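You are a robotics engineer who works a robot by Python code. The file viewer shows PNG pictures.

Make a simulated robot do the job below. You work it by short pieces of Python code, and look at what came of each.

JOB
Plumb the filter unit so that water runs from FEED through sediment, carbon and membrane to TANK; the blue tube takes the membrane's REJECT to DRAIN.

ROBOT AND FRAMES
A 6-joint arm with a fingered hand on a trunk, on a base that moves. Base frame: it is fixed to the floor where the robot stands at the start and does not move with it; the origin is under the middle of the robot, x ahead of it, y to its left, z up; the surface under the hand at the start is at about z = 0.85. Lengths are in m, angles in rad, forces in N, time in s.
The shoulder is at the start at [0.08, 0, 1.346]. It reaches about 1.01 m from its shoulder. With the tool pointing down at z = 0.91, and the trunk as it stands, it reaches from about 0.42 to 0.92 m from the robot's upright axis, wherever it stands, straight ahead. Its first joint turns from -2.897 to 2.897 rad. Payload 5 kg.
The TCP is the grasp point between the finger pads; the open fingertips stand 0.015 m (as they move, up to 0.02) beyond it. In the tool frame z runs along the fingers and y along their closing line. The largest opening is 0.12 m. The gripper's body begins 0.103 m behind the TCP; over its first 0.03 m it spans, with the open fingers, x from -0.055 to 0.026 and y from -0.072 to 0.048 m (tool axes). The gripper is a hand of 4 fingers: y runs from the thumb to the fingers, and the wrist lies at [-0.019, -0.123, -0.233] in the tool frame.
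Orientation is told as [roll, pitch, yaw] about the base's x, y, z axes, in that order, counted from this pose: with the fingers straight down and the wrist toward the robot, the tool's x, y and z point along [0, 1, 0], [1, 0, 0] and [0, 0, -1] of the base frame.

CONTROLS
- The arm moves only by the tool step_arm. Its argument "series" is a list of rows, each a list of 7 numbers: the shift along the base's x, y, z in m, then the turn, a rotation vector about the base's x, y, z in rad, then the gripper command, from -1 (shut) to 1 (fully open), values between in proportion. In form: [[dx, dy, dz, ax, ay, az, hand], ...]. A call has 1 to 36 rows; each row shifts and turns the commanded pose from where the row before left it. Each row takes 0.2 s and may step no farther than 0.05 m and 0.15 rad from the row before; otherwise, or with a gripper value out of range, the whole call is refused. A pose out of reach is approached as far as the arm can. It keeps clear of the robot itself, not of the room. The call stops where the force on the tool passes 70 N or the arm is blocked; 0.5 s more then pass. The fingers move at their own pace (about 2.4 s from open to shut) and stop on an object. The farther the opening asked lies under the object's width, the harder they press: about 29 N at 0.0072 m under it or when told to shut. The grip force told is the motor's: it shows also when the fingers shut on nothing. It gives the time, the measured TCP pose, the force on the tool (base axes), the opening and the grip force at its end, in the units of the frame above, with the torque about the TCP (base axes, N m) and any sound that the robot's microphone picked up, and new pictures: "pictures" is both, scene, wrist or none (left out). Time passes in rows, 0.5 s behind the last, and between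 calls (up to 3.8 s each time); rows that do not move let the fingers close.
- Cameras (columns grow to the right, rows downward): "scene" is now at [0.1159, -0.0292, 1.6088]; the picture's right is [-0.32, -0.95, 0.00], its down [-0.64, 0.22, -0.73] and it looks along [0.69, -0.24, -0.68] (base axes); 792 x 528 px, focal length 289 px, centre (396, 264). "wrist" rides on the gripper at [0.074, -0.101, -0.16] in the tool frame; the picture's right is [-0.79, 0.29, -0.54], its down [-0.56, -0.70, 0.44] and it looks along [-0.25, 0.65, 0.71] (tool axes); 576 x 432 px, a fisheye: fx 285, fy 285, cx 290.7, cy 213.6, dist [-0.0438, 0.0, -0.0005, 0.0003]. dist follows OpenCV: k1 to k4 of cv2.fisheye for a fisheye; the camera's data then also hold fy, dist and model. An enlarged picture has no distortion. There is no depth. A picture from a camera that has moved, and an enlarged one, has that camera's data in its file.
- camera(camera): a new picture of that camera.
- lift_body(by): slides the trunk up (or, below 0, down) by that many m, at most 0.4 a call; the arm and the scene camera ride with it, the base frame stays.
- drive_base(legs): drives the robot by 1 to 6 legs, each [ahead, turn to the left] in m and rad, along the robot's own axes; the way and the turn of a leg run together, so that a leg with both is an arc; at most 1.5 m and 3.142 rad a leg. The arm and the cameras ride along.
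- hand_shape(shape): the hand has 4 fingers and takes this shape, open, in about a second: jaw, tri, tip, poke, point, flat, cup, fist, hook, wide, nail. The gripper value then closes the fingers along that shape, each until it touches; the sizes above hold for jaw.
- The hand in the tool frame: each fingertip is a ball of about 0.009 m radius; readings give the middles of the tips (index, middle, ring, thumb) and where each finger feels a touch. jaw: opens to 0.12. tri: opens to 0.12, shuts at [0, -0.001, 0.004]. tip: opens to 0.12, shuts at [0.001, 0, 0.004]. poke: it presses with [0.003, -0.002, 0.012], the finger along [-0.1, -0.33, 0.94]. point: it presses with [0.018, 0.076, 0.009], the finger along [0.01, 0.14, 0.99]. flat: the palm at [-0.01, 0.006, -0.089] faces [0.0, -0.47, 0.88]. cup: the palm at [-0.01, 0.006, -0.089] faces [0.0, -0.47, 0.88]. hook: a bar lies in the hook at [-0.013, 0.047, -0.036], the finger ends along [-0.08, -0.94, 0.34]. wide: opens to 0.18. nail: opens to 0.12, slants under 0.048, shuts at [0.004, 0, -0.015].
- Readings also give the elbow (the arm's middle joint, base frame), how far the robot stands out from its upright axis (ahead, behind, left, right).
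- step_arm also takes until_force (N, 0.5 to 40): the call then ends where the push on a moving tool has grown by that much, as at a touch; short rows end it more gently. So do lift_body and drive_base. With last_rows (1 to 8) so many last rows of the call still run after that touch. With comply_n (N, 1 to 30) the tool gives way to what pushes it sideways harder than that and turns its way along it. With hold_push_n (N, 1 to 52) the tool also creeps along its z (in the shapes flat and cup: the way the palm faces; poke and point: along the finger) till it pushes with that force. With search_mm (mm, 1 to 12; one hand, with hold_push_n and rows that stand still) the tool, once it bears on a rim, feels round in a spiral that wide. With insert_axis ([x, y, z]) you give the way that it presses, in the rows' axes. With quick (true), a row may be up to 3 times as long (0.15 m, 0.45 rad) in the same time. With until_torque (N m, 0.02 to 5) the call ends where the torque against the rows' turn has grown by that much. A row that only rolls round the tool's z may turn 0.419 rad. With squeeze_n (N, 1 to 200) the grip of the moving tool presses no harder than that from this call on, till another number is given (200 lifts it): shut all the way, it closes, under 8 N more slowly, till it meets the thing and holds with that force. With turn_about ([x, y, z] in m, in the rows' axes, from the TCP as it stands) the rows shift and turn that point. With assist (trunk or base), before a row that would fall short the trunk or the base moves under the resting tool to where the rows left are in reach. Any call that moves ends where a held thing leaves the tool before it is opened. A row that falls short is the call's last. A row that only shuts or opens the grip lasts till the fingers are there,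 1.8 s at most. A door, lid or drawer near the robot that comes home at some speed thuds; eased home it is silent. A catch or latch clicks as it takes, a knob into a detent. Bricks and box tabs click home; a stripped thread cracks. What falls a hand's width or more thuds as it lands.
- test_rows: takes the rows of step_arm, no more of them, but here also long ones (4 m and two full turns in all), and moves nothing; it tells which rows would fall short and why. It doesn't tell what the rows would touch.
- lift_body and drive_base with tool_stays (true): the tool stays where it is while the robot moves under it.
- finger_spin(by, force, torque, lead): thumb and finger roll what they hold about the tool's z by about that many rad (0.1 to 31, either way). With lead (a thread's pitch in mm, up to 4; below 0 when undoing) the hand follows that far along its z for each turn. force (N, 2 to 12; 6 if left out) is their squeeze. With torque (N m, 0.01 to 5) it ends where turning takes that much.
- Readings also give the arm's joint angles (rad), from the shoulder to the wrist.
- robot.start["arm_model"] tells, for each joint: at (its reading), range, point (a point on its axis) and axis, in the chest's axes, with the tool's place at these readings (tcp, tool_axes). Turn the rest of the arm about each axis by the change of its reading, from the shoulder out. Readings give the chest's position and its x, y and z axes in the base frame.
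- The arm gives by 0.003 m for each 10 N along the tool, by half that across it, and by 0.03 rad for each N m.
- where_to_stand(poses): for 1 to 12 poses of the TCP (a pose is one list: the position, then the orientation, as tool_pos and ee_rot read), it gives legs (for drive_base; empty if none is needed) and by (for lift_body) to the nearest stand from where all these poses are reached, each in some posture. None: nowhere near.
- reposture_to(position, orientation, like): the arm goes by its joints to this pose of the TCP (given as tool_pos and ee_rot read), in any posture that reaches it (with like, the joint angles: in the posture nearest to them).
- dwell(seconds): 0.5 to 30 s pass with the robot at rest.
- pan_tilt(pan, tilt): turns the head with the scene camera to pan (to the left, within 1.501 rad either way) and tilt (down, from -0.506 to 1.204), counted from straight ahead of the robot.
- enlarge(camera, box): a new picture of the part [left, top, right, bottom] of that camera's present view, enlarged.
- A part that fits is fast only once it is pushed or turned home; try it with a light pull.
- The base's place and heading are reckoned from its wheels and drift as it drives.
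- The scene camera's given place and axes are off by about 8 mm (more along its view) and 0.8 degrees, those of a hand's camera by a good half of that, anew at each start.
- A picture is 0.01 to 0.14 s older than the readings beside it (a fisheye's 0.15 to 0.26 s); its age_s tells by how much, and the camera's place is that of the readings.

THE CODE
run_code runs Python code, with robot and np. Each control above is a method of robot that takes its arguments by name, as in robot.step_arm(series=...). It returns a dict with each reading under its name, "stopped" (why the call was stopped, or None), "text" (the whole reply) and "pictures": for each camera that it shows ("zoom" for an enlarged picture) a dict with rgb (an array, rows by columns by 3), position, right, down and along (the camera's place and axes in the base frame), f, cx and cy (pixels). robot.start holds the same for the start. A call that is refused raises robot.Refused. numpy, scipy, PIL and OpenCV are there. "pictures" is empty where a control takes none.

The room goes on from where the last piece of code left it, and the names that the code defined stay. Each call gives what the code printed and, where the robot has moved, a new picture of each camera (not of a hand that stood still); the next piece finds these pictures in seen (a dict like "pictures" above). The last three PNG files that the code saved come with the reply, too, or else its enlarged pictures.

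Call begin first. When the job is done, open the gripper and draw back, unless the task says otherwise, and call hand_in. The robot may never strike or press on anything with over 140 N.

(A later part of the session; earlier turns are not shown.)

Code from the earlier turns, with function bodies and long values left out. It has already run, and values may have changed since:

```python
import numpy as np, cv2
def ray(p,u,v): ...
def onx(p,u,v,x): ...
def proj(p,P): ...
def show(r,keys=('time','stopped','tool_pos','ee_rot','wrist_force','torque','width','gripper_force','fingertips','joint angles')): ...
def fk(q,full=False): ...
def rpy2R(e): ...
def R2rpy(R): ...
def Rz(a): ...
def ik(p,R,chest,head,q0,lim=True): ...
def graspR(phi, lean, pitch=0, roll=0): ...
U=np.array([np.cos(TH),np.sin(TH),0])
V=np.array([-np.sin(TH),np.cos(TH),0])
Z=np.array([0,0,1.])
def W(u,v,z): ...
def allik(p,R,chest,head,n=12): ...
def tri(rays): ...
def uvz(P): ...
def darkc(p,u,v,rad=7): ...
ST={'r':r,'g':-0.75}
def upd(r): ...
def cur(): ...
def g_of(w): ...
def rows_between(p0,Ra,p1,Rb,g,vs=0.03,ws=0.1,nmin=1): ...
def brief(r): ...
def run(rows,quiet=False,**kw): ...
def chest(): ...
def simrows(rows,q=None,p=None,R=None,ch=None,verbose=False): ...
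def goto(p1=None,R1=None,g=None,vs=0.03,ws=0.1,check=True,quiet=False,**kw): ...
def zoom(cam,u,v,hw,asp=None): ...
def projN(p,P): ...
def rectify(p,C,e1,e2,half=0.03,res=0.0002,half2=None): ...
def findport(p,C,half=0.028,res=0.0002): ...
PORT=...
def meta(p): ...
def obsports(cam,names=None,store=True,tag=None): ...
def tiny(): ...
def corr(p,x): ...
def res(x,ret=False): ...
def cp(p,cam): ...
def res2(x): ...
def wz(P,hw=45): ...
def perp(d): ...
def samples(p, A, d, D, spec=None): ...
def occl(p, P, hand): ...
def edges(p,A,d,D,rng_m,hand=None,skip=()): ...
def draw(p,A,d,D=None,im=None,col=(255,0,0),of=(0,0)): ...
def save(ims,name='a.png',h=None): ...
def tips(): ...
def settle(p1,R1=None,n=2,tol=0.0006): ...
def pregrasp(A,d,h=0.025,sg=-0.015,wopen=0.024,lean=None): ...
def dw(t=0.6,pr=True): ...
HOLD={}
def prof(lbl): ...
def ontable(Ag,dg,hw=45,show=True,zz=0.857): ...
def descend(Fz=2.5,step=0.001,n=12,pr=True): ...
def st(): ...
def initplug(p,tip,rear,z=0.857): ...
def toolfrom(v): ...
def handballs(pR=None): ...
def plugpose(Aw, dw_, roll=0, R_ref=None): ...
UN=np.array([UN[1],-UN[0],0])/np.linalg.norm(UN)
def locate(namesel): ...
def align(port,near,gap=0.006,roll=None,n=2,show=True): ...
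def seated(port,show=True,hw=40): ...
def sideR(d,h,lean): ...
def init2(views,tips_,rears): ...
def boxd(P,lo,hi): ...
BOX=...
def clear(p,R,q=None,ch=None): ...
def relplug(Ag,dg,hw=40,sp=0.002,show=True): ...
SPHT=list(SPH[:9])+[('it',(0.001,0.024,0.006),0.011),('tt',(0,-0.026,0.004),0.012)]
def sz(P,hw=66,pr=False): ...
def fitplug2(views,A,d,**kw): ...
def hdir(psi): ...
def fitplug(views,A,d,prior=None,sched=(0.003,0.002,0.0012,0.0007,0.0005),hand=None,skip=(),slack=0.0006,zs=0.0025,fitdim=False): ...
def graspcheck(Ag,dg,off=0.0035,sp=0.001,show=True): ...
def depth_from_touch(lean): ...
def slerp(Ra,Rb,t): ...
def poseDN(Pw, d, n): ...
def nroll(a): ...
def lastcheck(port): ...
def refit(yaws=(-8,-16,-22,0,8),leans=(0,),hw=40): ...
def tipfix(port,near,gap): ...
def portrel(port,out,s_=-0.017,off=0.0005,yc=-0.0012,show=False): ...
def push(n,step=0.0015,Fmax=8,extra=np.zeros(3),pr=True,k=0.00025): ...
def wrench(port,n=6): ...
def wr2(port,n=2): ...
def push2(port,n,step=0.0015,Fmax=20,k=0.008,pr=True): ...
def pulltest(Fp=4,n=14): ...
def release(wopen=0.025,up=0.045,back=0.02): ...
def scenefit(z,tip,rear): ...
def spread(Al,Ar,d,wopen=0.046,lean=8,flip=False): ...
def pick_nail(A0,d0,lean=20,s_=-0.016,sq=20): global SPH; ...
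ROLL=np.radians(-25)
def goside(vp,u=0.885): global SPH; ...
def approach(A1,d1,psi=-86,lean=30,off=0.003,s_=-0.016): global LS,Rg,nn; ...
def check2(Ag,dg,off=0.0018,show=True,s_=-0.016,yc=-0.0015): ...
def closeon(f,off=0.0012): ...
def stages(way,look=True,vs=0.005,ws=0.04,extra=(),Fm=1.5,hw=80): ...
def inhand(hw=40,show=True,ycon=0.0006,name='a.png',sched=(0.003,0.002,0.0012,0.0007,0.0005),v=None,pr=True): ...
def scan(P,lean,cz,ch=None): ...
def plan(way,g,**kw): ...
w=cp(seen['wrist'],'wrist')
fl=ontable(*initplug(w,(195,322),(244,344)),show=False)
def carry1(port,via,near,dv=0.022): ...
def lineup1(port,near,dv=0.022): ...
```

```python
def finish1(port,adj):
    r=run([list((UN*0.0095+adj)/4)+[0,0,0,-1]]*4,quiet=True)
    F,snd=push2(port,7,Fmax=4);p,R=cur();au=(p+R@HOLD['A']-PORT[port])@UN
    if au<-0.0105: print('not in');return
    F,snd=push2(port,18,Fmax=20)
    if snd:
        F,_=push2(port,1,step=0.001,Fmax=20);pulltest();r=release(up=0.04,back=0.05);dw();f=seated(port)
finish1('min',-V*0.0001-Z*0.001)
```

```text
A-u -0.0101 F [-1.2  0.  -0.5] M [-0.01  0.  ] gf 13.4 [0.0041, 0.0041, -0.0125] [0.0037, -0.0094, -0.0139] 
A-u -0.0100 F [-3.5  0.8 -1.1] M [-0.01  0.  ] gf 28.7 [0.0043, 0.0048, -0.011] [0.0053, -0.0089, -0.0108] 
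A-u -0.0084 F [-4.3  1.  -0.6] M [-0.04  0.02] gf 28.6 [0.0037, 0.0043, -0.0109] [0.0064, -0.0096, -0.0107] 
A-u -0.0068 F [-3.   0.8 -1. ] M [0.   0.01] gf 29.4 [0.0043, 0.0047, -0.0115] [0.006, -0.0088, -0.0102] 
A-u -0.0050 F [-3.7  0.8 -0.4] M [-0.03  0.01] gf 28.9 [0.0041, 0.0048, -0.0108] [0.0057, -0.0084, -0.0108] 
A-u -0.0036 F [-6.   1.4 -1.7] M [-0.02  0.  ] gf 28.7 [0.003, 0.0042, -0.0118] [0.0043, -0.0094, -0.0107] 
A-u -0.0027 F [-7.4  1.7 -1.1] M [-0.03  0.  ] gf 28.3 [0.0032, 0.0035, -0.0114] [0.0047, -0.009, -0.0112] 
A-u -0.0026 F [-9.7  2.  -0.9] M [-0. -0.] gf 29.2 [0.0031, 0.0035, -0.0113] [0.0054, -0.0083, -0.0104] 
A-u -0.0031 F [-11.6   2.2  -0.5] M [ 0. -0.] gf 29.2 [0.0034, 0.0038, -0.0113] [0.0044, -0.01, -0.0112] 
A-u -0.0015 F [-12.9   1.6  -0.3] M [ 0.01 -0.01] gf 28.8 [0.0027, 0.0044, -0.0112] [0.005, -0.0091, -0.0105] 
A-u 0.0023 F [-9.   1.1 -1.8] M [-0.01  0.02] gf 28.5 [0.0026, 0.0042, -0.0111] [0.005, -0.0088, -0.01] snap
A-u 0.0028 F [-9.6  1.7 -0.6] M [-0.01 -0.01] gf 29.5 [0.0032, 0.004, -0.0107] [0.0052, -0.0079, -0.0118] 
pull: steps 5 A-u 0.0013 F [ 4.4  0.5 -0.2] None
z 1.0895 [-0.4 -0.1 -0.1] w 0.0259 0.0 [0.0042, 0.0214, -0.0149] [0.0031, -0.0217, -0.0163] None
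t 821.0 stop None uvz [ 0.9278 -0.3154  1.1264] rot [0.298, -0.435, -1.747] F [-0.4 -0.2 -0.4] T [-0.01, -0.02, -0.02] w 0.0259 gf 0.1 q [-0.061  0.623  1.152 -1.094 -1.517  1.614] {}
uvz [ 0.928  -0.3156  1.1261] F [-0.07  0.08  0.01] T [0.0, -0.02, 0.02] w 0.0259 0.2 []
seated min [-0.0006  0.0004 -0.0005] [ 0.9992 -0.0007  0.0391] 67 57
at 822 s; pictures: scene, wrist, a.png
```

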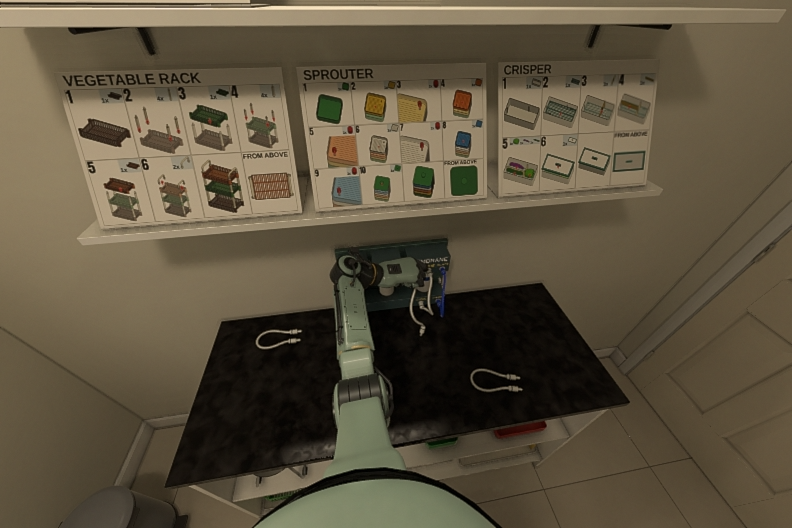

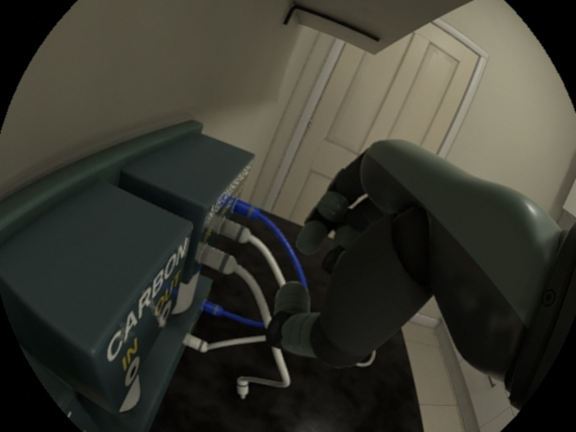

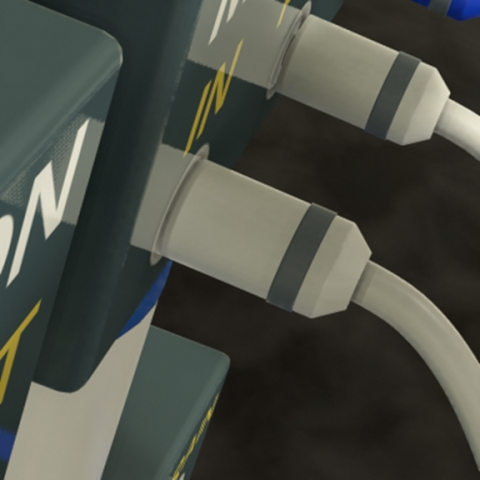

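```python
w=cp(seen['wrist'],'wrist');sc=cp(seen['scene'],'scene')
P,e=tri([ray(w,243,387),ray(sc,422,329)]);print(uvz(P),e)
r=goto(W(0.88,-0.23,1.12),quiet=True,vs=0.012)
r=upd(robot.lift_body(by=-0.15,tool_stays=True));brief(r)
rr=goside(-0.336)
r=run(rr[0]);dw()
vw=wz(P,50);vs_=sz(P,pr=True)
save([vw['rgb'],vs_['rgb']],h=528)
```

```text
[ 0.9027 -0.355   0.8806] [0.0007175051833591149, 0.0007175051833590528]
t 826.5 stop None uvz [ 0.8793 -0.2306  1.1207] rot [0.295, -0.438, -1.748] F [-0.7  0.1 -0.5] T [0.0, 0.02, -0.01] w 0.0259 gf 0.0 q [-0.215  0.641  1.557 -1.192 -1.824  1.288] {}
35 rows err 0.0000 jump 0.05 (np.float64(0.0422), 'imcp', 'rail') [-0.17  0.55  1.22 -0.85 -1.4  -0.4 ]
t 838.4 stop None uvz [ 0.886  -0.2387  0.9303] rot [-1.027, 0.374, -0.123] F [ 0.5 -0.6 -0.2] T [0.01, 0.01, -0.01] w 0.0296 gf 0.1 q [-0.166  0.545  1.227 -0.845 -1.395 -0.403] {}
uvz [ 0.8859 -0.2388  0.9305] F [-0.15  0.21 -0.07] T [0.02, 0.02, -0.02] w 0.0296 0.0 []
scene fix 4 [ 0.     -0.     -0.0001  0.      0.      0.0002] max res 0.11721285758696058
at 839 s; pictures: scene, wrist, a.png
```

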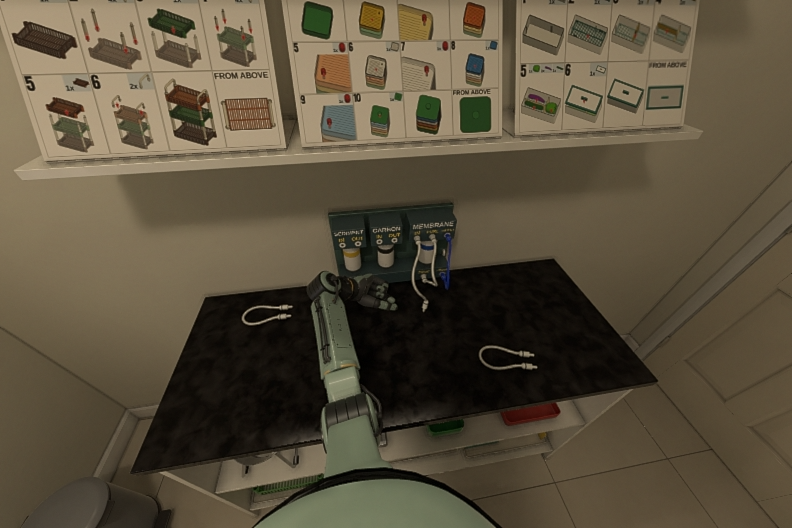

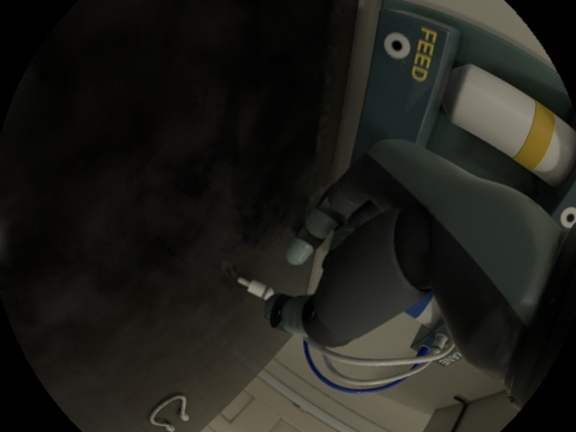

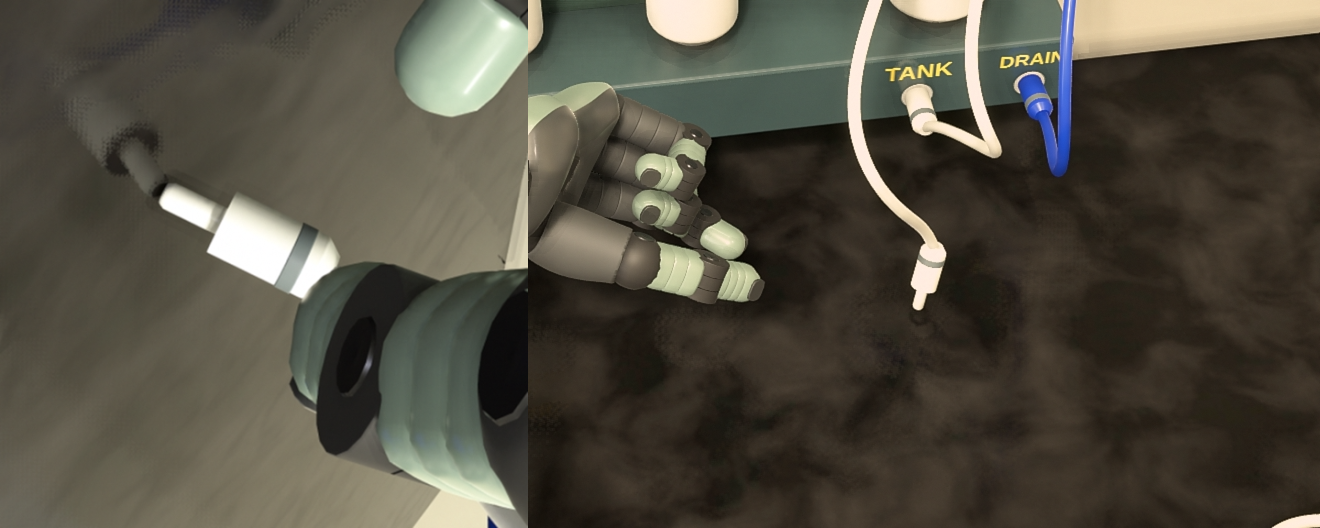

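```python
A1,d1=init2([vw,vs_],[(178,211),(390,307)],[(357,305),(406,247)])
f=fitplug([vw,vs_],A1,d1,hand=handballs(),sched=(0.003,0.002,0.0012,0.0007));print(uvz(f['A']),uvz(f['d']),f['n'],f['inl'],f['offs'].ravel());A1,d1=f['A'],f['d']
approach(A1,d1,psi=-88,lean=24)
f=check2(A1,d1,off=0.0012)
```

```text
tip [ 0.8948 -0.3515  0.8528] rear [ 0.9056 -0.3606  0.8926] len 0.0423 [0.0006 0.0006] [0.0007 0.0007]
[ 0.8991 -0.3546  0.8665] [-0.3008  0.2557 -0.9188] 175 164 [-0.0006  0.     -0.0034 -0.     -0.0007  0.0046]
11 rows err 0.0000 jump 0.02 (np.float64(0.0213), 'imcp', 'rail') [ 0.01  0.56  1.19 -0.68 -1.24 -0.44]
4 rows err 0.0000 jump 0.02 (np.float64(0.0106), 'tt', 'blue') [ 0.05  0.56  1.14 -0.67 -1.18 -0.43]
3 rows err 0.0000 jump 0.01 (np.float64(0.0006), 'tt', 'blue') [ 0.07  0.56  1.12 -0.67 -1.14 -0.44]
z 0.8852 [-0.4  0.2 -0.1] w 0.0296 0.1 [0.0015, 0.0222, 0.004] [-0.0006, -0.0249, 0.0032] None
two lean 23.8 yaw -0.5 s -0.0175 depth 0.0028 y 0.0014 114 111 world [ 0.8995 -0.3548  0.8658] [-0.3043  0.2588 -0.9167]
wrist lean 23.8 yaw -0.5 s -0.0173 depth 0.0044 y 0.0024 90 87 world [ 0.9005 -0.3563  0.8653] [-0.3042  0.259  -0.9168]
err (tool) [0.0003 0.0034 0.0027]
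at 845 s; pictures: scene, wrist, a.png
```

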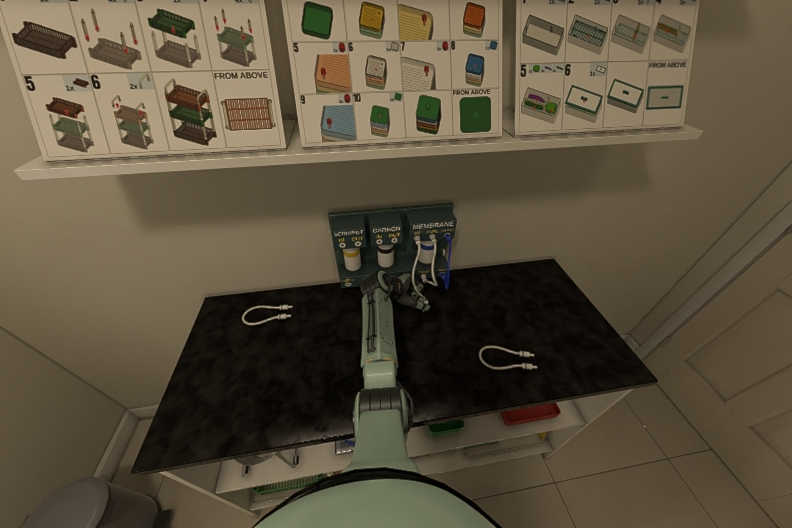

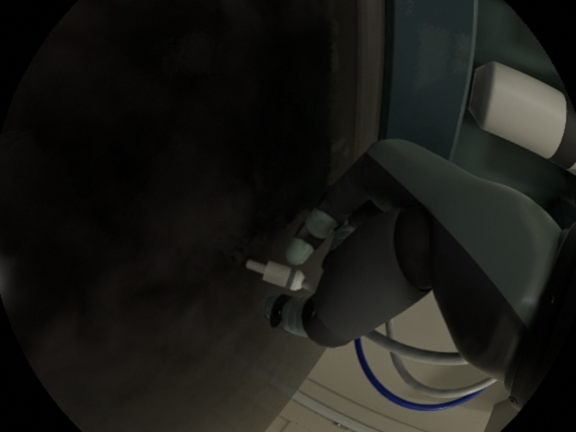

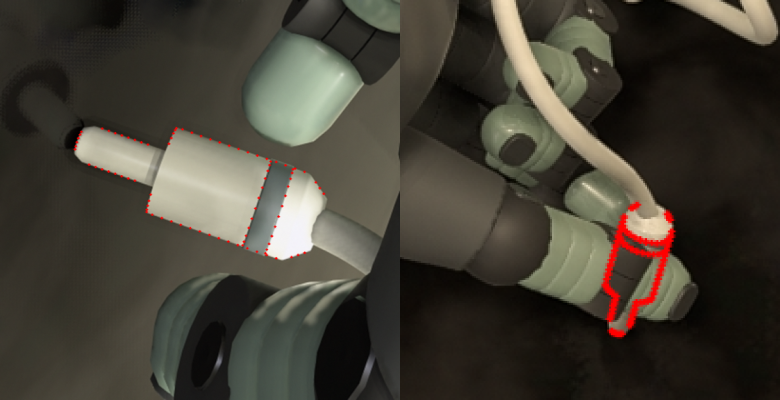

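```python
_check2=check2
def check2(Ag,dg,**kw):
    ft=np.array(ST['r']['fingertips']);return _check2(Ag,dg,yc=-0.0018-(ft[0][1]+ft[3][1])/2,**kw)
f['err']=f['err']-cur()[1][:,1]*0.001
f=closeon(f)
```

```text
two lean 23.8 yaw -0.5 s -0.0171 depth 0.0020 y 0.0002 113 111 world [ 0.9005 -0.355   0.865 ] [-0.3035  0.2584 -0.9171]
wrist lean 23.8 yaw -0.5 s -0.0165 depth 0.0025 y 0.0008 90 88 world [ 0.9013 -0.3556  0.8651] [-0.3032  0.2583 -0.9172]
err (tool) [0.0003 0.0009 0.0013]
two lean 23.7 yaw -0.5 s -0.0159 depth 0.0016 y -0.0003 116 114 world [ 0.8997 -0.3548  0.8656] [-0.3038  0.2588 -0.9169]
wrist lean 23.8 yaw -0.5 s -0.0155 depth 0.0022 y 0.0003 90 88 world [ 0.9004 -0.3555  0.8656] [-0.3037  0.2581 -0.9171]
err (tool) [-0.0006  0.0005  0.0005]
two lean 23.8 yaw -0.5 s -0.0165 depth 0.0002 y -0.0015 111 108 world [ 0.9001 -0.3549  0.8655] [-0.3022  0.2591 -0.9174]
wrist lean 23.8 yaw -0.5 s -0.0159 depth 0.0008 y -0.0007 89 87 world [ 0.9009 -0.3556  0.8656] [-0.3019  0.2589 -0.9175]
err (tool) [ 0.0005 -0.0007 -0.0006]
z 0.8822 [ 0.3 -0.2  0.1] w 0.0142 15.3 [0.0029, 0.0151, 0.0043] [0.0001, -0.0126, 0.0025] [[0.0021, 0.0093, 0.0039], None, None, [0.0009, -0.0058, 0.0027]]
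[-0.1, -0.3]
z 0.8823 [-0.6 -0.3  0. ] w 0.0142 14.8 [0.0029, 0.0151, 0.0043] [0.0001, -0.0126, 0.0025] [[0.0021, 0.0087, 0.0038], None, None, [0.0009, -0.0064, 0.0033]]
[-0.3, 0.9]
inhand A [ 0.0142 -0.0007  0.0109] lean 25.2 yaw -6.5 s -0.0148 axis-mid [-0.0006 -0.0003  0.0013] n 61 60 | world [ 0.9027 -0.357   0.8654] [-0.4006  0.2298 -0.8869]
at 851 s; pictures: scene, wrist, a.png
```

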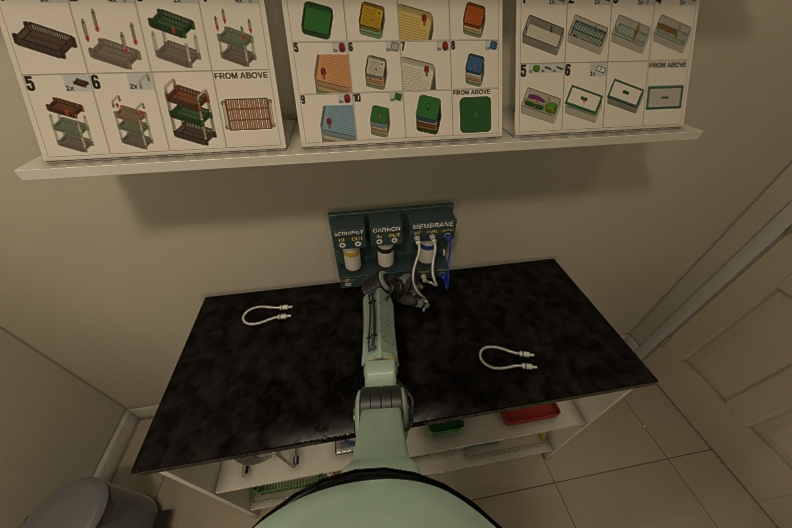

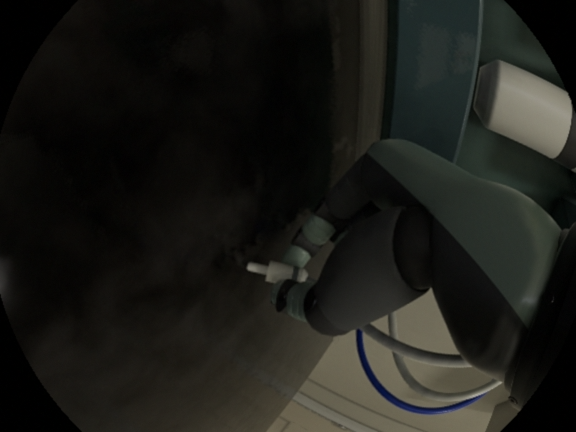

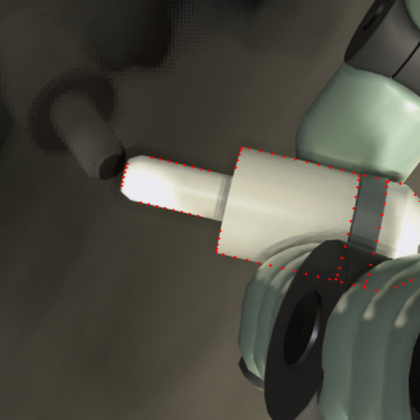

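```python
v1_=PORT['min']@V;v2_=PORT['cout']@V
p0,Ra=cur()
S0=(p0+Z*0.015+V*0.015,Ra)
S1=poseDN(W(0.905,v1_+0.04,0.92),W(0.1,0.1,-1),V)
S2=poseDN(W(0.915,v2_+0.0,0.98),W(0.7,0,-0.7),V)
S3=poseDN(W(0.925,v2_+0.015,1.03),W(1,0,-0.15),nroll(65))
r=stages([S0,S1,S2,S3])
```

```text
5 rows err 0.0000 jump 0.01 (np.float64(0.0008), 'tt', 'blue') [ 0.05  0.57  1.15 -0.67 -1.18 -0.44]
14 rows err 0.0000 jump 0.06 (np.float64(0.0123), 'tt', 'blue') [-0.08  0.34  1.34 -1.13 -0.95  0.15]
18 rows err 0.0000 jump 0.06 (np.float64(0.0318), 'cam', 'table') [-0.17  0.34  1.13 -1.93 -1.06  1.22]
20 rows err 0.0000 jump 0.03 (np.float64(0.0358), 'cam', 'table') [-0.24  0.57  0.9  -1.81 -1.5   1.83]
uvz [ 0.9088 -0.3411  0.8968] F [ 0.11 -0.77  0.26] T [0.03, 0.02, -0.01] w 0.0146 15.8 [('touch', [[0.002, 0.0091, 0.0042], None, None, [0.0009, -0.006, 0.0025]])]
uvz [ 0.9036 -0.2936  0.9238] F [-0.18  0.16 -0.33] T [0.01, -0.02, -0.01] w 0.0142 15.2 [('touch', [[0.0022, 0.0093, 0.0042], None, None, [0.0012, -0.0057, 0.0024]])]
uvz [ 0.912  -0.2599  0.9811] F [ 0.3  -0.14  0.01] T [-0.01, 0.03, 0.04] w 0.0142 14.8 [('touch', [[0.0017, 0.0086, 0.0039], None, None, [0.001, -0.006, 0.0038]])]
uvz [ 0.9211 -0.2443  1.0308] F [-0.08  0.07  0.03] T [0.03, -0.01, -0.03] w 0.0142 14.8 [('touch', [[0.0018, 0.0089, 0.0039], None, None, [0.0009, -0.0066, 0.0026]])]
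inhand A [ 0.0148 -0.0004  0.0108] lean 24.8 yaw -4.4 s -0.0148 axis-mid [-0.0004 -0.0001  0.0009] n 61 58 | world [ 0.9385 -0.2484  1.0286] [ 0.9936 -0.0038 -0.1128]
at 867 s; pictures: scene, wrist, a.png
```

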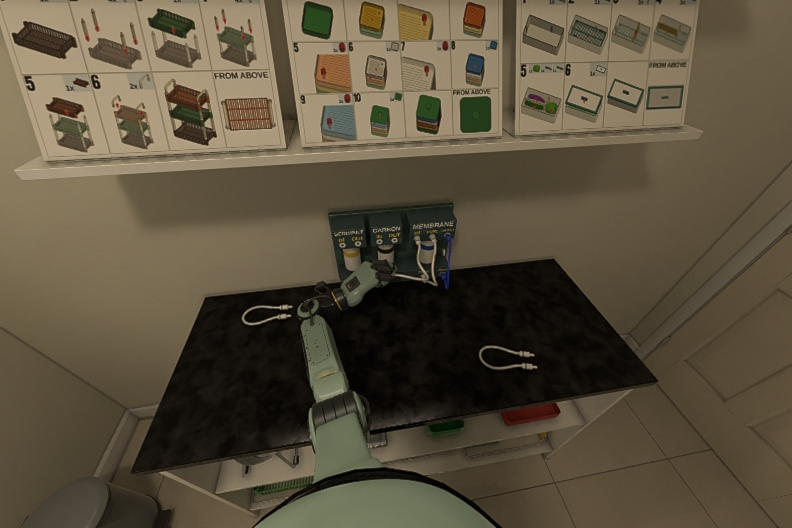

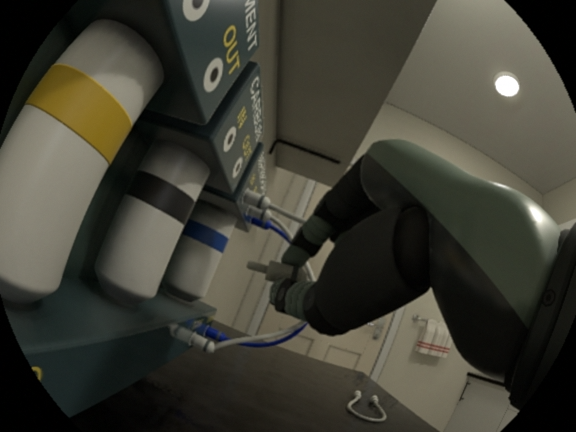

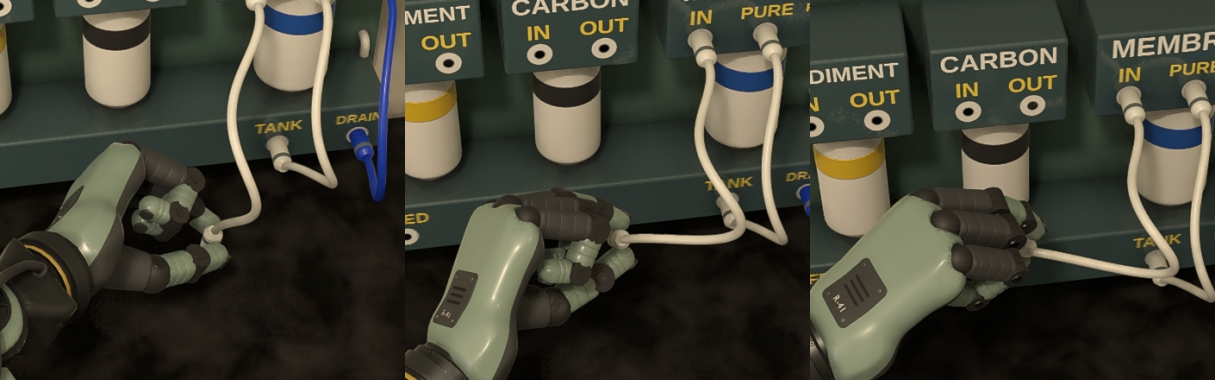

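```python
ROLL3=np.radians(-12)
S4=poseDN(W(0.93,v2_+0.012,1.075),W(1,0,0),nroll(38))
pf,Rf=plugpose(PORT['cout']-UN*0.05,UN,ROLL3)
r=stages([S4,(pf,Rf)],extra=[(pf+UN*0.05,Rf)])
print('cam at full insertion',uvz(pf+UN*0.05+Rf@np.array(SPHT[0][1])))
```

```text
13 rows err 0.0000 jump 0.04 (np.float64(0.05), 'cam', 'blocks') [-0.21  0.58  1.32 -1.36 -1.54  1.62]
12 rows err 0.0000 jump 0.04 (np.float64(0.0476), 'cam', 'blocks') [-0.09  0.67  1.53 -0.92 -1.73  1.46]
11 rows err 0.0000 jump 0.02 (np.float64(0.0021), 'tt', 'blocks') [-0.09  0.79  1.3  -0.9  -1.66  1.54]
uvz [ 0.9254 -0.2495  1.0788] F [-0.1  -0.27 -0.23] T [0.01, 0.0, -0.03] w 0.0142 15.3 [('touch', [[0.0021, 0.0087, 0.0041], None, None, [0.0004, -0.006, 0.0032]])]
uvz [ 0.9283 -0.2621  1.1042] F [0.23 0.24 0.17] T [-0.01, -0.02, 0.0] w 0.0142 14.9 [('touch', [[0.0029, 0.0077, 0.0043], None, None, [0.0018, -0.0061, 0.0018]])]
inhand A [ 0.0157 -0.0009  0.0103] lean 24.3 yaw -4.2 s -0.0148 axis-mid [-0.0001 -0.      0.0001] n 63 61 | world [ 0.9465 -0.2637  1.1026] [ 1.     -0.0055  0.0036]
cam at full insertion [ 0.9854 -0.1168  1.2624]
at 874 s; pictures: scene, wrist, a.png
```

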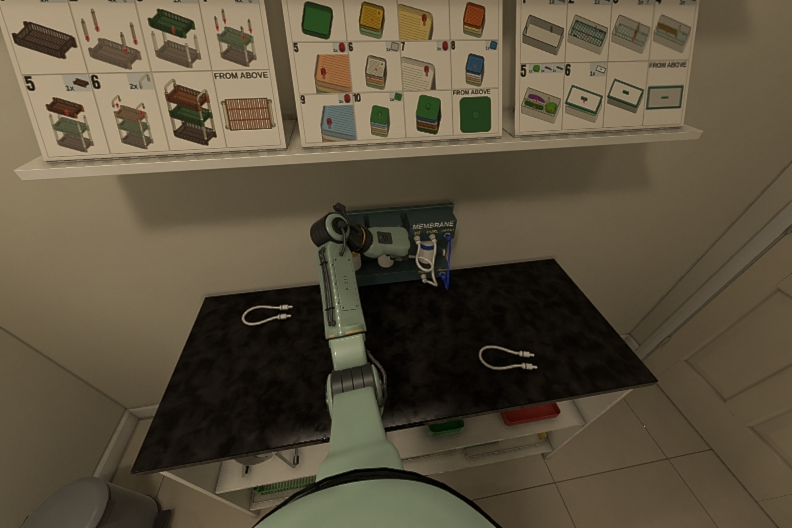

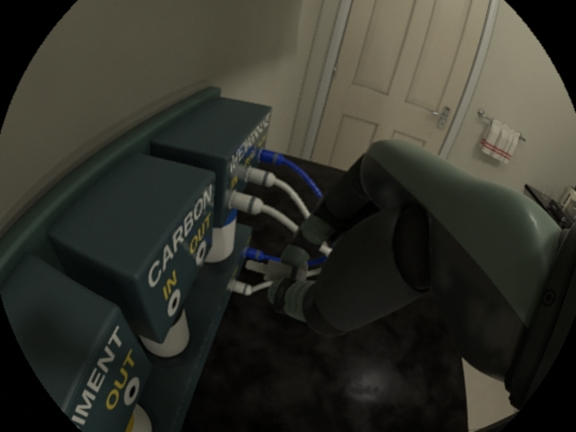

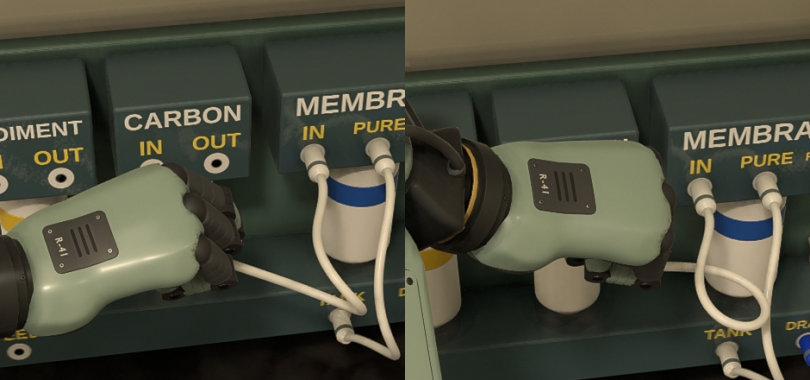

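```python
z=sz(W(0.9,-0.33,1.06),66);save([z['rgb']])
```

```text
at 874 s; pictures: a.png
```

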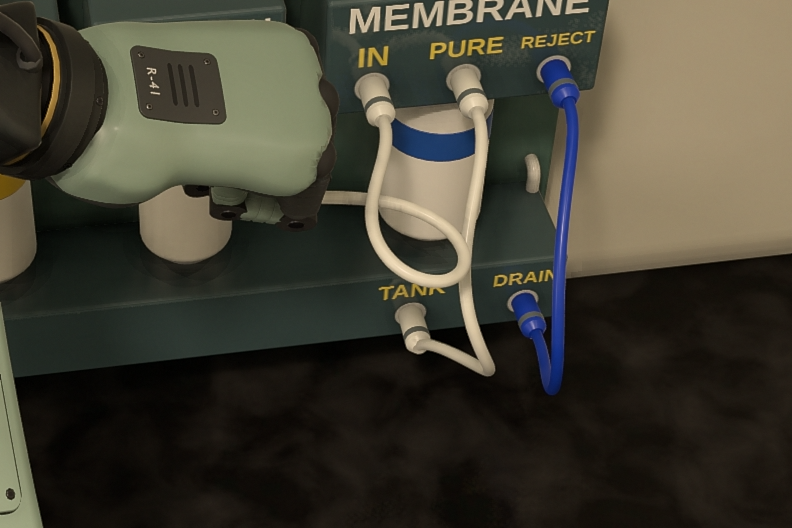

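```python
Sa=poseDN(W(0.925,v2_+0.015,1.09),W(1,0,0),nroll(50))
Sb=poseDN(W(0.92,v2_+0.03,1.09),W(1,0,0),nroll(90))
pf,Rf=plugpose(PORT['cout']-UN*0.05,UN,np.radians(-90))
r=stages([Sa,Sb,(pf,Rf)],extra=[(pf+UN*0.05,Rf)])
print('cam at full insertion',uvz(pf+UN*0.05+Rf@np.array(SPHT[0][1])))
```

```text
17 rows err 0.0000 jump 0.04 (np.float64(0.0511), 'cam', 'blocks') [-0.24  0.56  1.26 -1.57 -1.51  1.65]
18 rows err 0.0000 jump 0.04 (np.float64(0.0406), 'wrist', 'table') [-0.21  0.6   0.7  -2.26 -1.61  1.98]
7 rows err 0.0000 jump 0.01 (np.float64(0.042), 'wrist', 'table') [-0.15  0.61  0.7  -2.28 -1.55  2.  ]
11 rows err 0.0133 jump 0.13 (np.float64(0.0041), 'tt', 'blocks') [-0.14  0.88  0.21 -2.27 -1.67  2.18]
Traceback (most recent call last):
  File "code117", line 5, in <module>
    r=stages([Sa,Sb,(pf,Rf)],extra=[(pf+UN*0.05,Rf)])
  File "code98", line 3, in stages
    rr,q=plan(list(way)+list(extra),-1,vs=vs,ws=ws);ims=[]
         ~~~~^^^^^^^^^^^^^^^^^^^^^^^^^^^^^^^^^^^^^^
  File "code105", line 6, in plan
    if e>0.004 or j>0.35: raise Exception(f'plan bad {e:.4f} {j:.2f}')
                          ^^^^^^^^^^^^^^^^^^^^^^^^^^^^^^^^^^^^^^^^^^^^
Exception: plan bad 0.0133 0.13
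at 874 s; pictures: none, as the robot has not moved
```

```python
r=stages([Sa],look=False)
r=upd(robot.lift_body(by=-0.10,tool_stays=True));brief(r)
r=stages([Sb,(pf,Rf)],extra=[(pf+UN*0.05,Rf)])
print('cam at full insertion',uvz(pf+UN*0.05+Rf@np.array(SPHT[0][1])))
```

```text
17 rows err 0.0000 jump 0.04 (np.float64(0.0511), 'cam', 'blocks') [-0.24  0.56  1.26 -1.57 -1.51  1.65]
uvz [ 0.9209 -0.2461  1.0925] F [0.18 0.24 0.01] T [-0.03, 0.01, -0.01] w 0.0142 14.9 [('touch', [[0.0027, 0.0085, 0.0038], None, None, [0.0026, -0.0064, 0.0028]])]
inhand A [ 0.0156 -0.0009  0.0103] lean 24.2 yaw -4.2 s -0.0148 axis-mid [-0.0001 -0.      0.0002] n 61 58 | world [ 0.9377 -0.2487  1.0912] [ 1.      0.0017 -0.0027]
t 879.9 stop None uvz [ 0.9208 -0.2453  1.093 ] rot [0.51, -0.869, -1.807] F [-0.2 -0.8  0.4] T [-0.01, -0.01, 0.01] w 0.0142 gf 15.3 q [-0.239  0.634  1.44  -1.55  -1.511  1.389] {'touch': [[0.0032, 0.0079, 0.0042], None, None, [0.0022, -0.0053, 0.0032]]}
18 rows err 0.0000 jump 0.04 (np.float64(0.0406), 'wrist', 'table') [-0.21  0.52  1.14 -2.24 -1.38  1.7 ]
7 rows err 0.0000 jump 0.01 (np.float64(0.042), 'wrist', 'table') [-0.15  0.54  1.13 -2.24 -1.33  1.72]
11 rows err 0.0000 jump 0.03 (np.float64(0.0041), 'tt', 'blocks') [-0.14  0.71  0.82 -2.26 -1.4   1.83]
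uvz [ 0.9156 -0.2321  1.0891] F [-0.39 -0.29  0.19] T [-0.01, -0.01, -0.02] w 0.0142 15.0 [('touch', [[0.0033, 0.0085, 0.0038], None, None, [0.0015, -0.0066, 0.0025]])]
uvz [ 0.9283 -0.2612  1.0978] F [-0.34  0.27 -0.03] T [0.01, -0.02, 0.01] w 0.0142 15.3 [('touch', [[0.0034, 0.0081, 0.0037], None, None, [0.0021, -0.0062, 0.0036]])]
inhand A [ 0.0158 -0.0007  0.0104] lean 23.7 yaw -3.7 s -0.0149 axis-mid [-0.0001  0.0001  0.0003] n 58 53 | world [ 0.946  -0.2645  1.0989] [0.9998 0.0123 0.0123]
cam at full insertion [ 0.9858 -0.0749  0.9909]
at 887 s; pictures: scene, wrist, a.png
```

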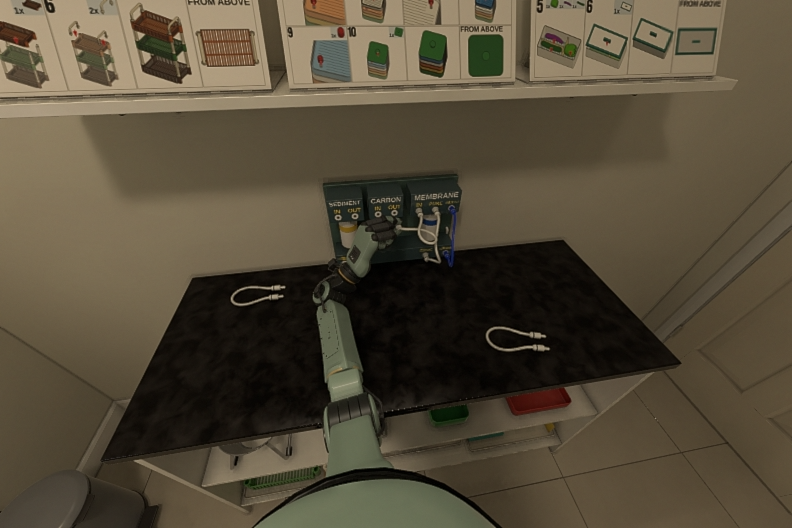

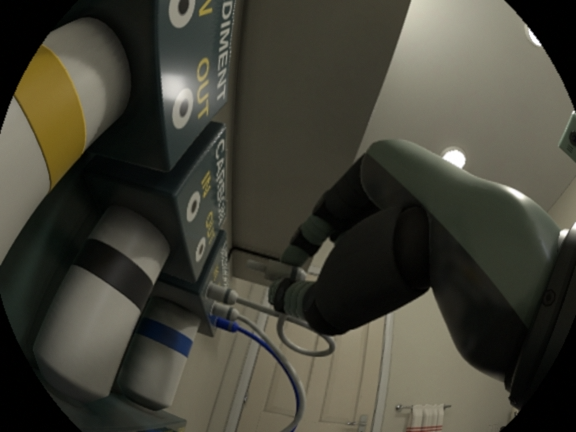

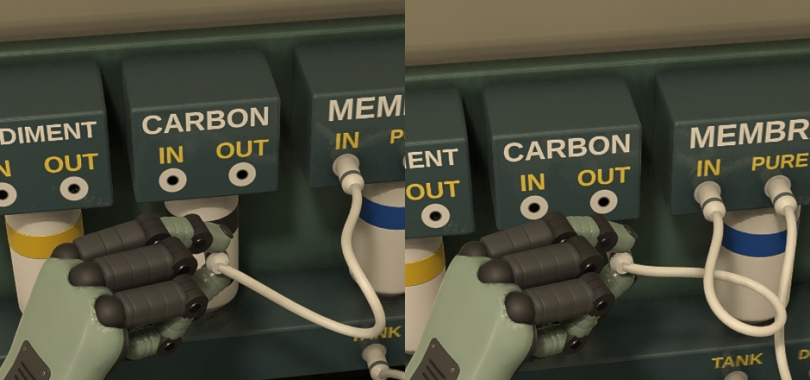

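```python
rows,p1,R1=align('cout',['cin','cout','sout'],n=2,gap=0.005,show=False)
r=run(rows,quiet=True);dw(0.5,False)
e,e2,im=lastcheck('cout');save([im],h=576)
```

```text
inhand A [ 0.0158 -0.0007  0.0104] lean 23.8 yaw -3.7 s -0.0149 axis-mid [-0.0001  0.0001  0.0003] n 58 53 | world [ 0.9459 -0.2645  1.0989] [0.9998 0.0122 0.0129]
inhand A [ 0.0158 -0.0007  0.0104] lean 23.7 yaw -3.7 s -0.0149 axis-mid [-0.0001  0.0001  0.0003] n 58 53 | world [ 0.946  -0.2645  1.0989] [0.9998 0.0125 0.0126]
locate [('cin', 0.01), ('cout', 0.11)] shift [-0.001   0.0004  0.0014]
tip rel port [-0.0355 -0.0004  0.0005] dir [0.9998 0.0123 0.0128]
fit True by readings [0.    0.001 0.001] gap 0.0057 seen across [-0.     -0.0001 -0.0001]
at 890 s; pictures: scene, wrist, a.png
```

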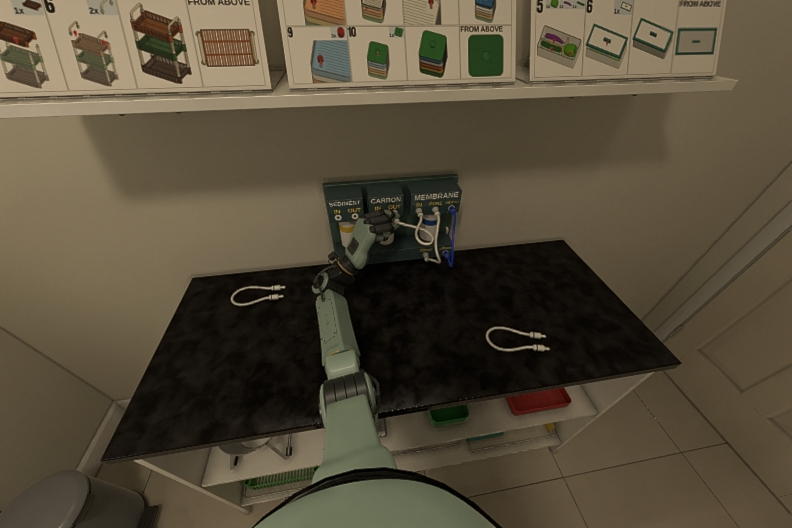

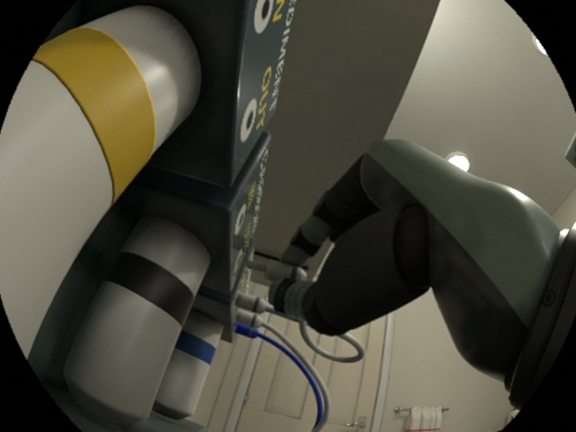

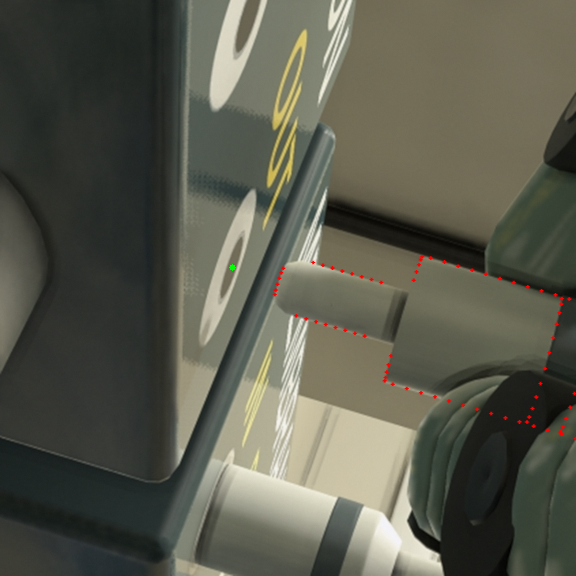

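```python
def finish2(port,adj):
    r=run([list(adj)+[0,0,0,-1]],quiet=True)
    F,snd=push2(port,8,Fmax=4);p,R=cur();au=(p+R@HOLD['A']-PORT[port])@UN
    if au<-0.0105: print('not in');return None
    F,snd=push2(port,1,Fmax=7)
    run([[0,0,0,0,0,0,-1]]*2,squeeze_n=24,quiet=True);st()
    F,snd=push2(port,16,Fmax=19)
    v=wz(PORT[port]-UN*0.01,45);save([v['rgb']],h=420);return snd
snd=finish2('cout',UN*0.003+V*0.0001)
```

```text
A-u -0.0084 F [-1.5  0.1 -0.7] M [0.01 0.01] gf 14.9 [0.0018, 0.0078, 0.0036] [0.0005, -0.0072, 0.0025] 
A-u -0.0078 F [-3.1  0.2 -0.4] M [ 0.   -0.01] gf 14.8 [0.002, 0.0083, 0.0039] [0.0012, -0.0072, 0.0028] 
A-u -0.0069 F [-3.9  0.1  0.4] M [-0.    0.03] gf 15.4 [0.0021, 0.0078, 0.0039] [0.0017, -0.0077, 0.0035] 
A-u -0.0056 F [-3.2  0.4 -0.1] M [ 0.01 -0.  ] gf 14.8 [0.0025, 0.0077, 0.004] [0.0011, -0.0066, 0.0028] 
A-u -0.0049 F [-4.6  0.  -0.2] M [-0.    0.05] gf 15.1 [0.0019, 0.0078, 0.0043] [0.0013, -0.0075, 0.0034] 
z 1.0989 [-3.8  0.4  0.6] w 0.0137 23.8 [0.0025, 0.0147, 0.004] [0.0005, -0.0131, 0.002] [[0.0017, 0.008, 0.0046], None, None, [0.0018, -0.0067, 0.0027]]
A-u -0.0031 F [-6.2  0.1  0.9] M [ 0.   -0.01] gf 24.4 [0.0019, 0.0083, 0.004] [0.0009, -0.0059, 0.0028] 
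A-u -0.0028 F [-7.6 -0.5  0.1] M [-0.    0.02] gf 24.5 [0.0027, 0.0091, 0.0035] [0.0011, -0.0071, 0.0027] 
A-u -0.0028 F [-10.7  -0.4  -0. ] M [-0.04  0.01] gf 23.5 [0.0011, 0.0078, 0.0043] [0.0011, -0.0072, 0.0034] 
A-u 0.0001 F [-10.7   0.1  -1.1] M [-0.02  0.02] gf 24.0 [0.0022, 0.0085, 0.0035] [0.0007, -0.0063, 0.0032] 
A-u 0.0005 F [-12.7   0.2  -0.5] M [ 0.01 -0.  ] gf 24.1 [0.002, 0.0078, 0.0041] [0.0007, -0.0078, 0.0029] 
A-u 0.0025 F [-9.7  0.6 -0.1] M [-0.  0.] gf 24.1 [0.0023, 0.008, 0.0045] [0.0012, -0.0075, 0.0035] snap
at 915 s; pictures: scene, wrist, a.png
```

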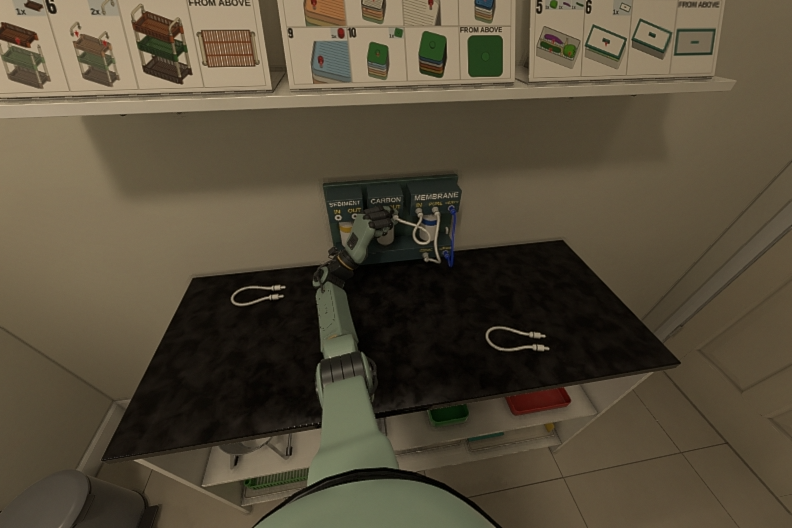

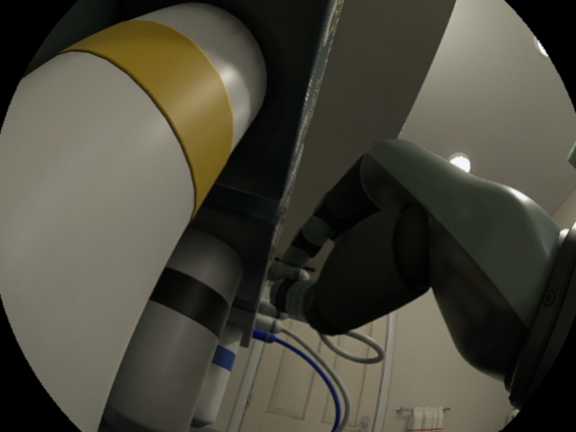

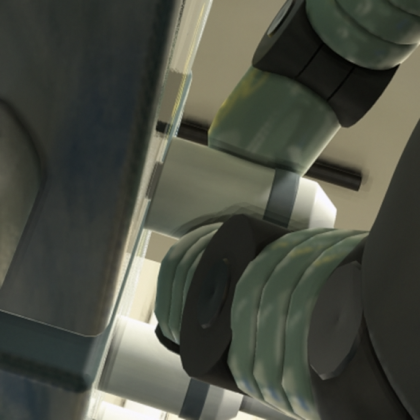

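```python
pulltest();r=release(up=0.04,back=0.04)
r=goto(cur()[0]+V*0.02-U*0.05,vs=0.01,until_force=4);dw()
f=seated('cout',show=False)
BOX['blue']=((0.85,-0.455,0.9),(1.0,-0.30,1.11));BOX['cout']=((0.95,-0.30,1.09),(1.0,-0.256,1.11))
zC=sz(W(0.96,0.18,0.857),66);z=sz(W(0.95,-0.33,1.03),66)
save([f['v']['rgb'],z['rgb']],h=400);save([zC['rgb']],'b.png')
```

```text
pull: steps 5 A-u 0.0007 F [ 4.6 -0.7 -0.4] None
z 1.0980 [ 0.  -0.1  0.3] w 0.0255 0.0 [0.0008, 0.0218, 0.005] [-0.0005, -0.023, 0.0031] None
t 926.6 stop None uvz [ 0.933  -0.2103  1.0979] rot [2.039, -1.503, 2.961] F [-0.5  0.3  0.2] T [0.01, -0.01, -0.04] w 0.0255 gf 0.1 q [-0.234  0.595  1.035 -2.244 -1.421  1.689] {}
t 929.2 stop None uvz [ 0.8836 -0.1923  1.0986] rot [2.041, -1.504, 2.961] F [ 0.2  0.6 -0.6] T [0.0, 0.01, 0.01] w 0.0255 gf 0.0 q [-0.288  0.463  1.26  -2.232 -1.405  1.583] {}
uvz [ 0.8826 -0.1929  1.0986] F [0.4  0.25 0.07] T [-0.01, 0.03, -0.01] w 0.0255 0.1 []
seated cout [-0.0011 -0.0006 -0.0017] [0.9994 0.0086 0.0332] 65 60
at 930 s; pictures: scene, wrist, a.png, b.png
```

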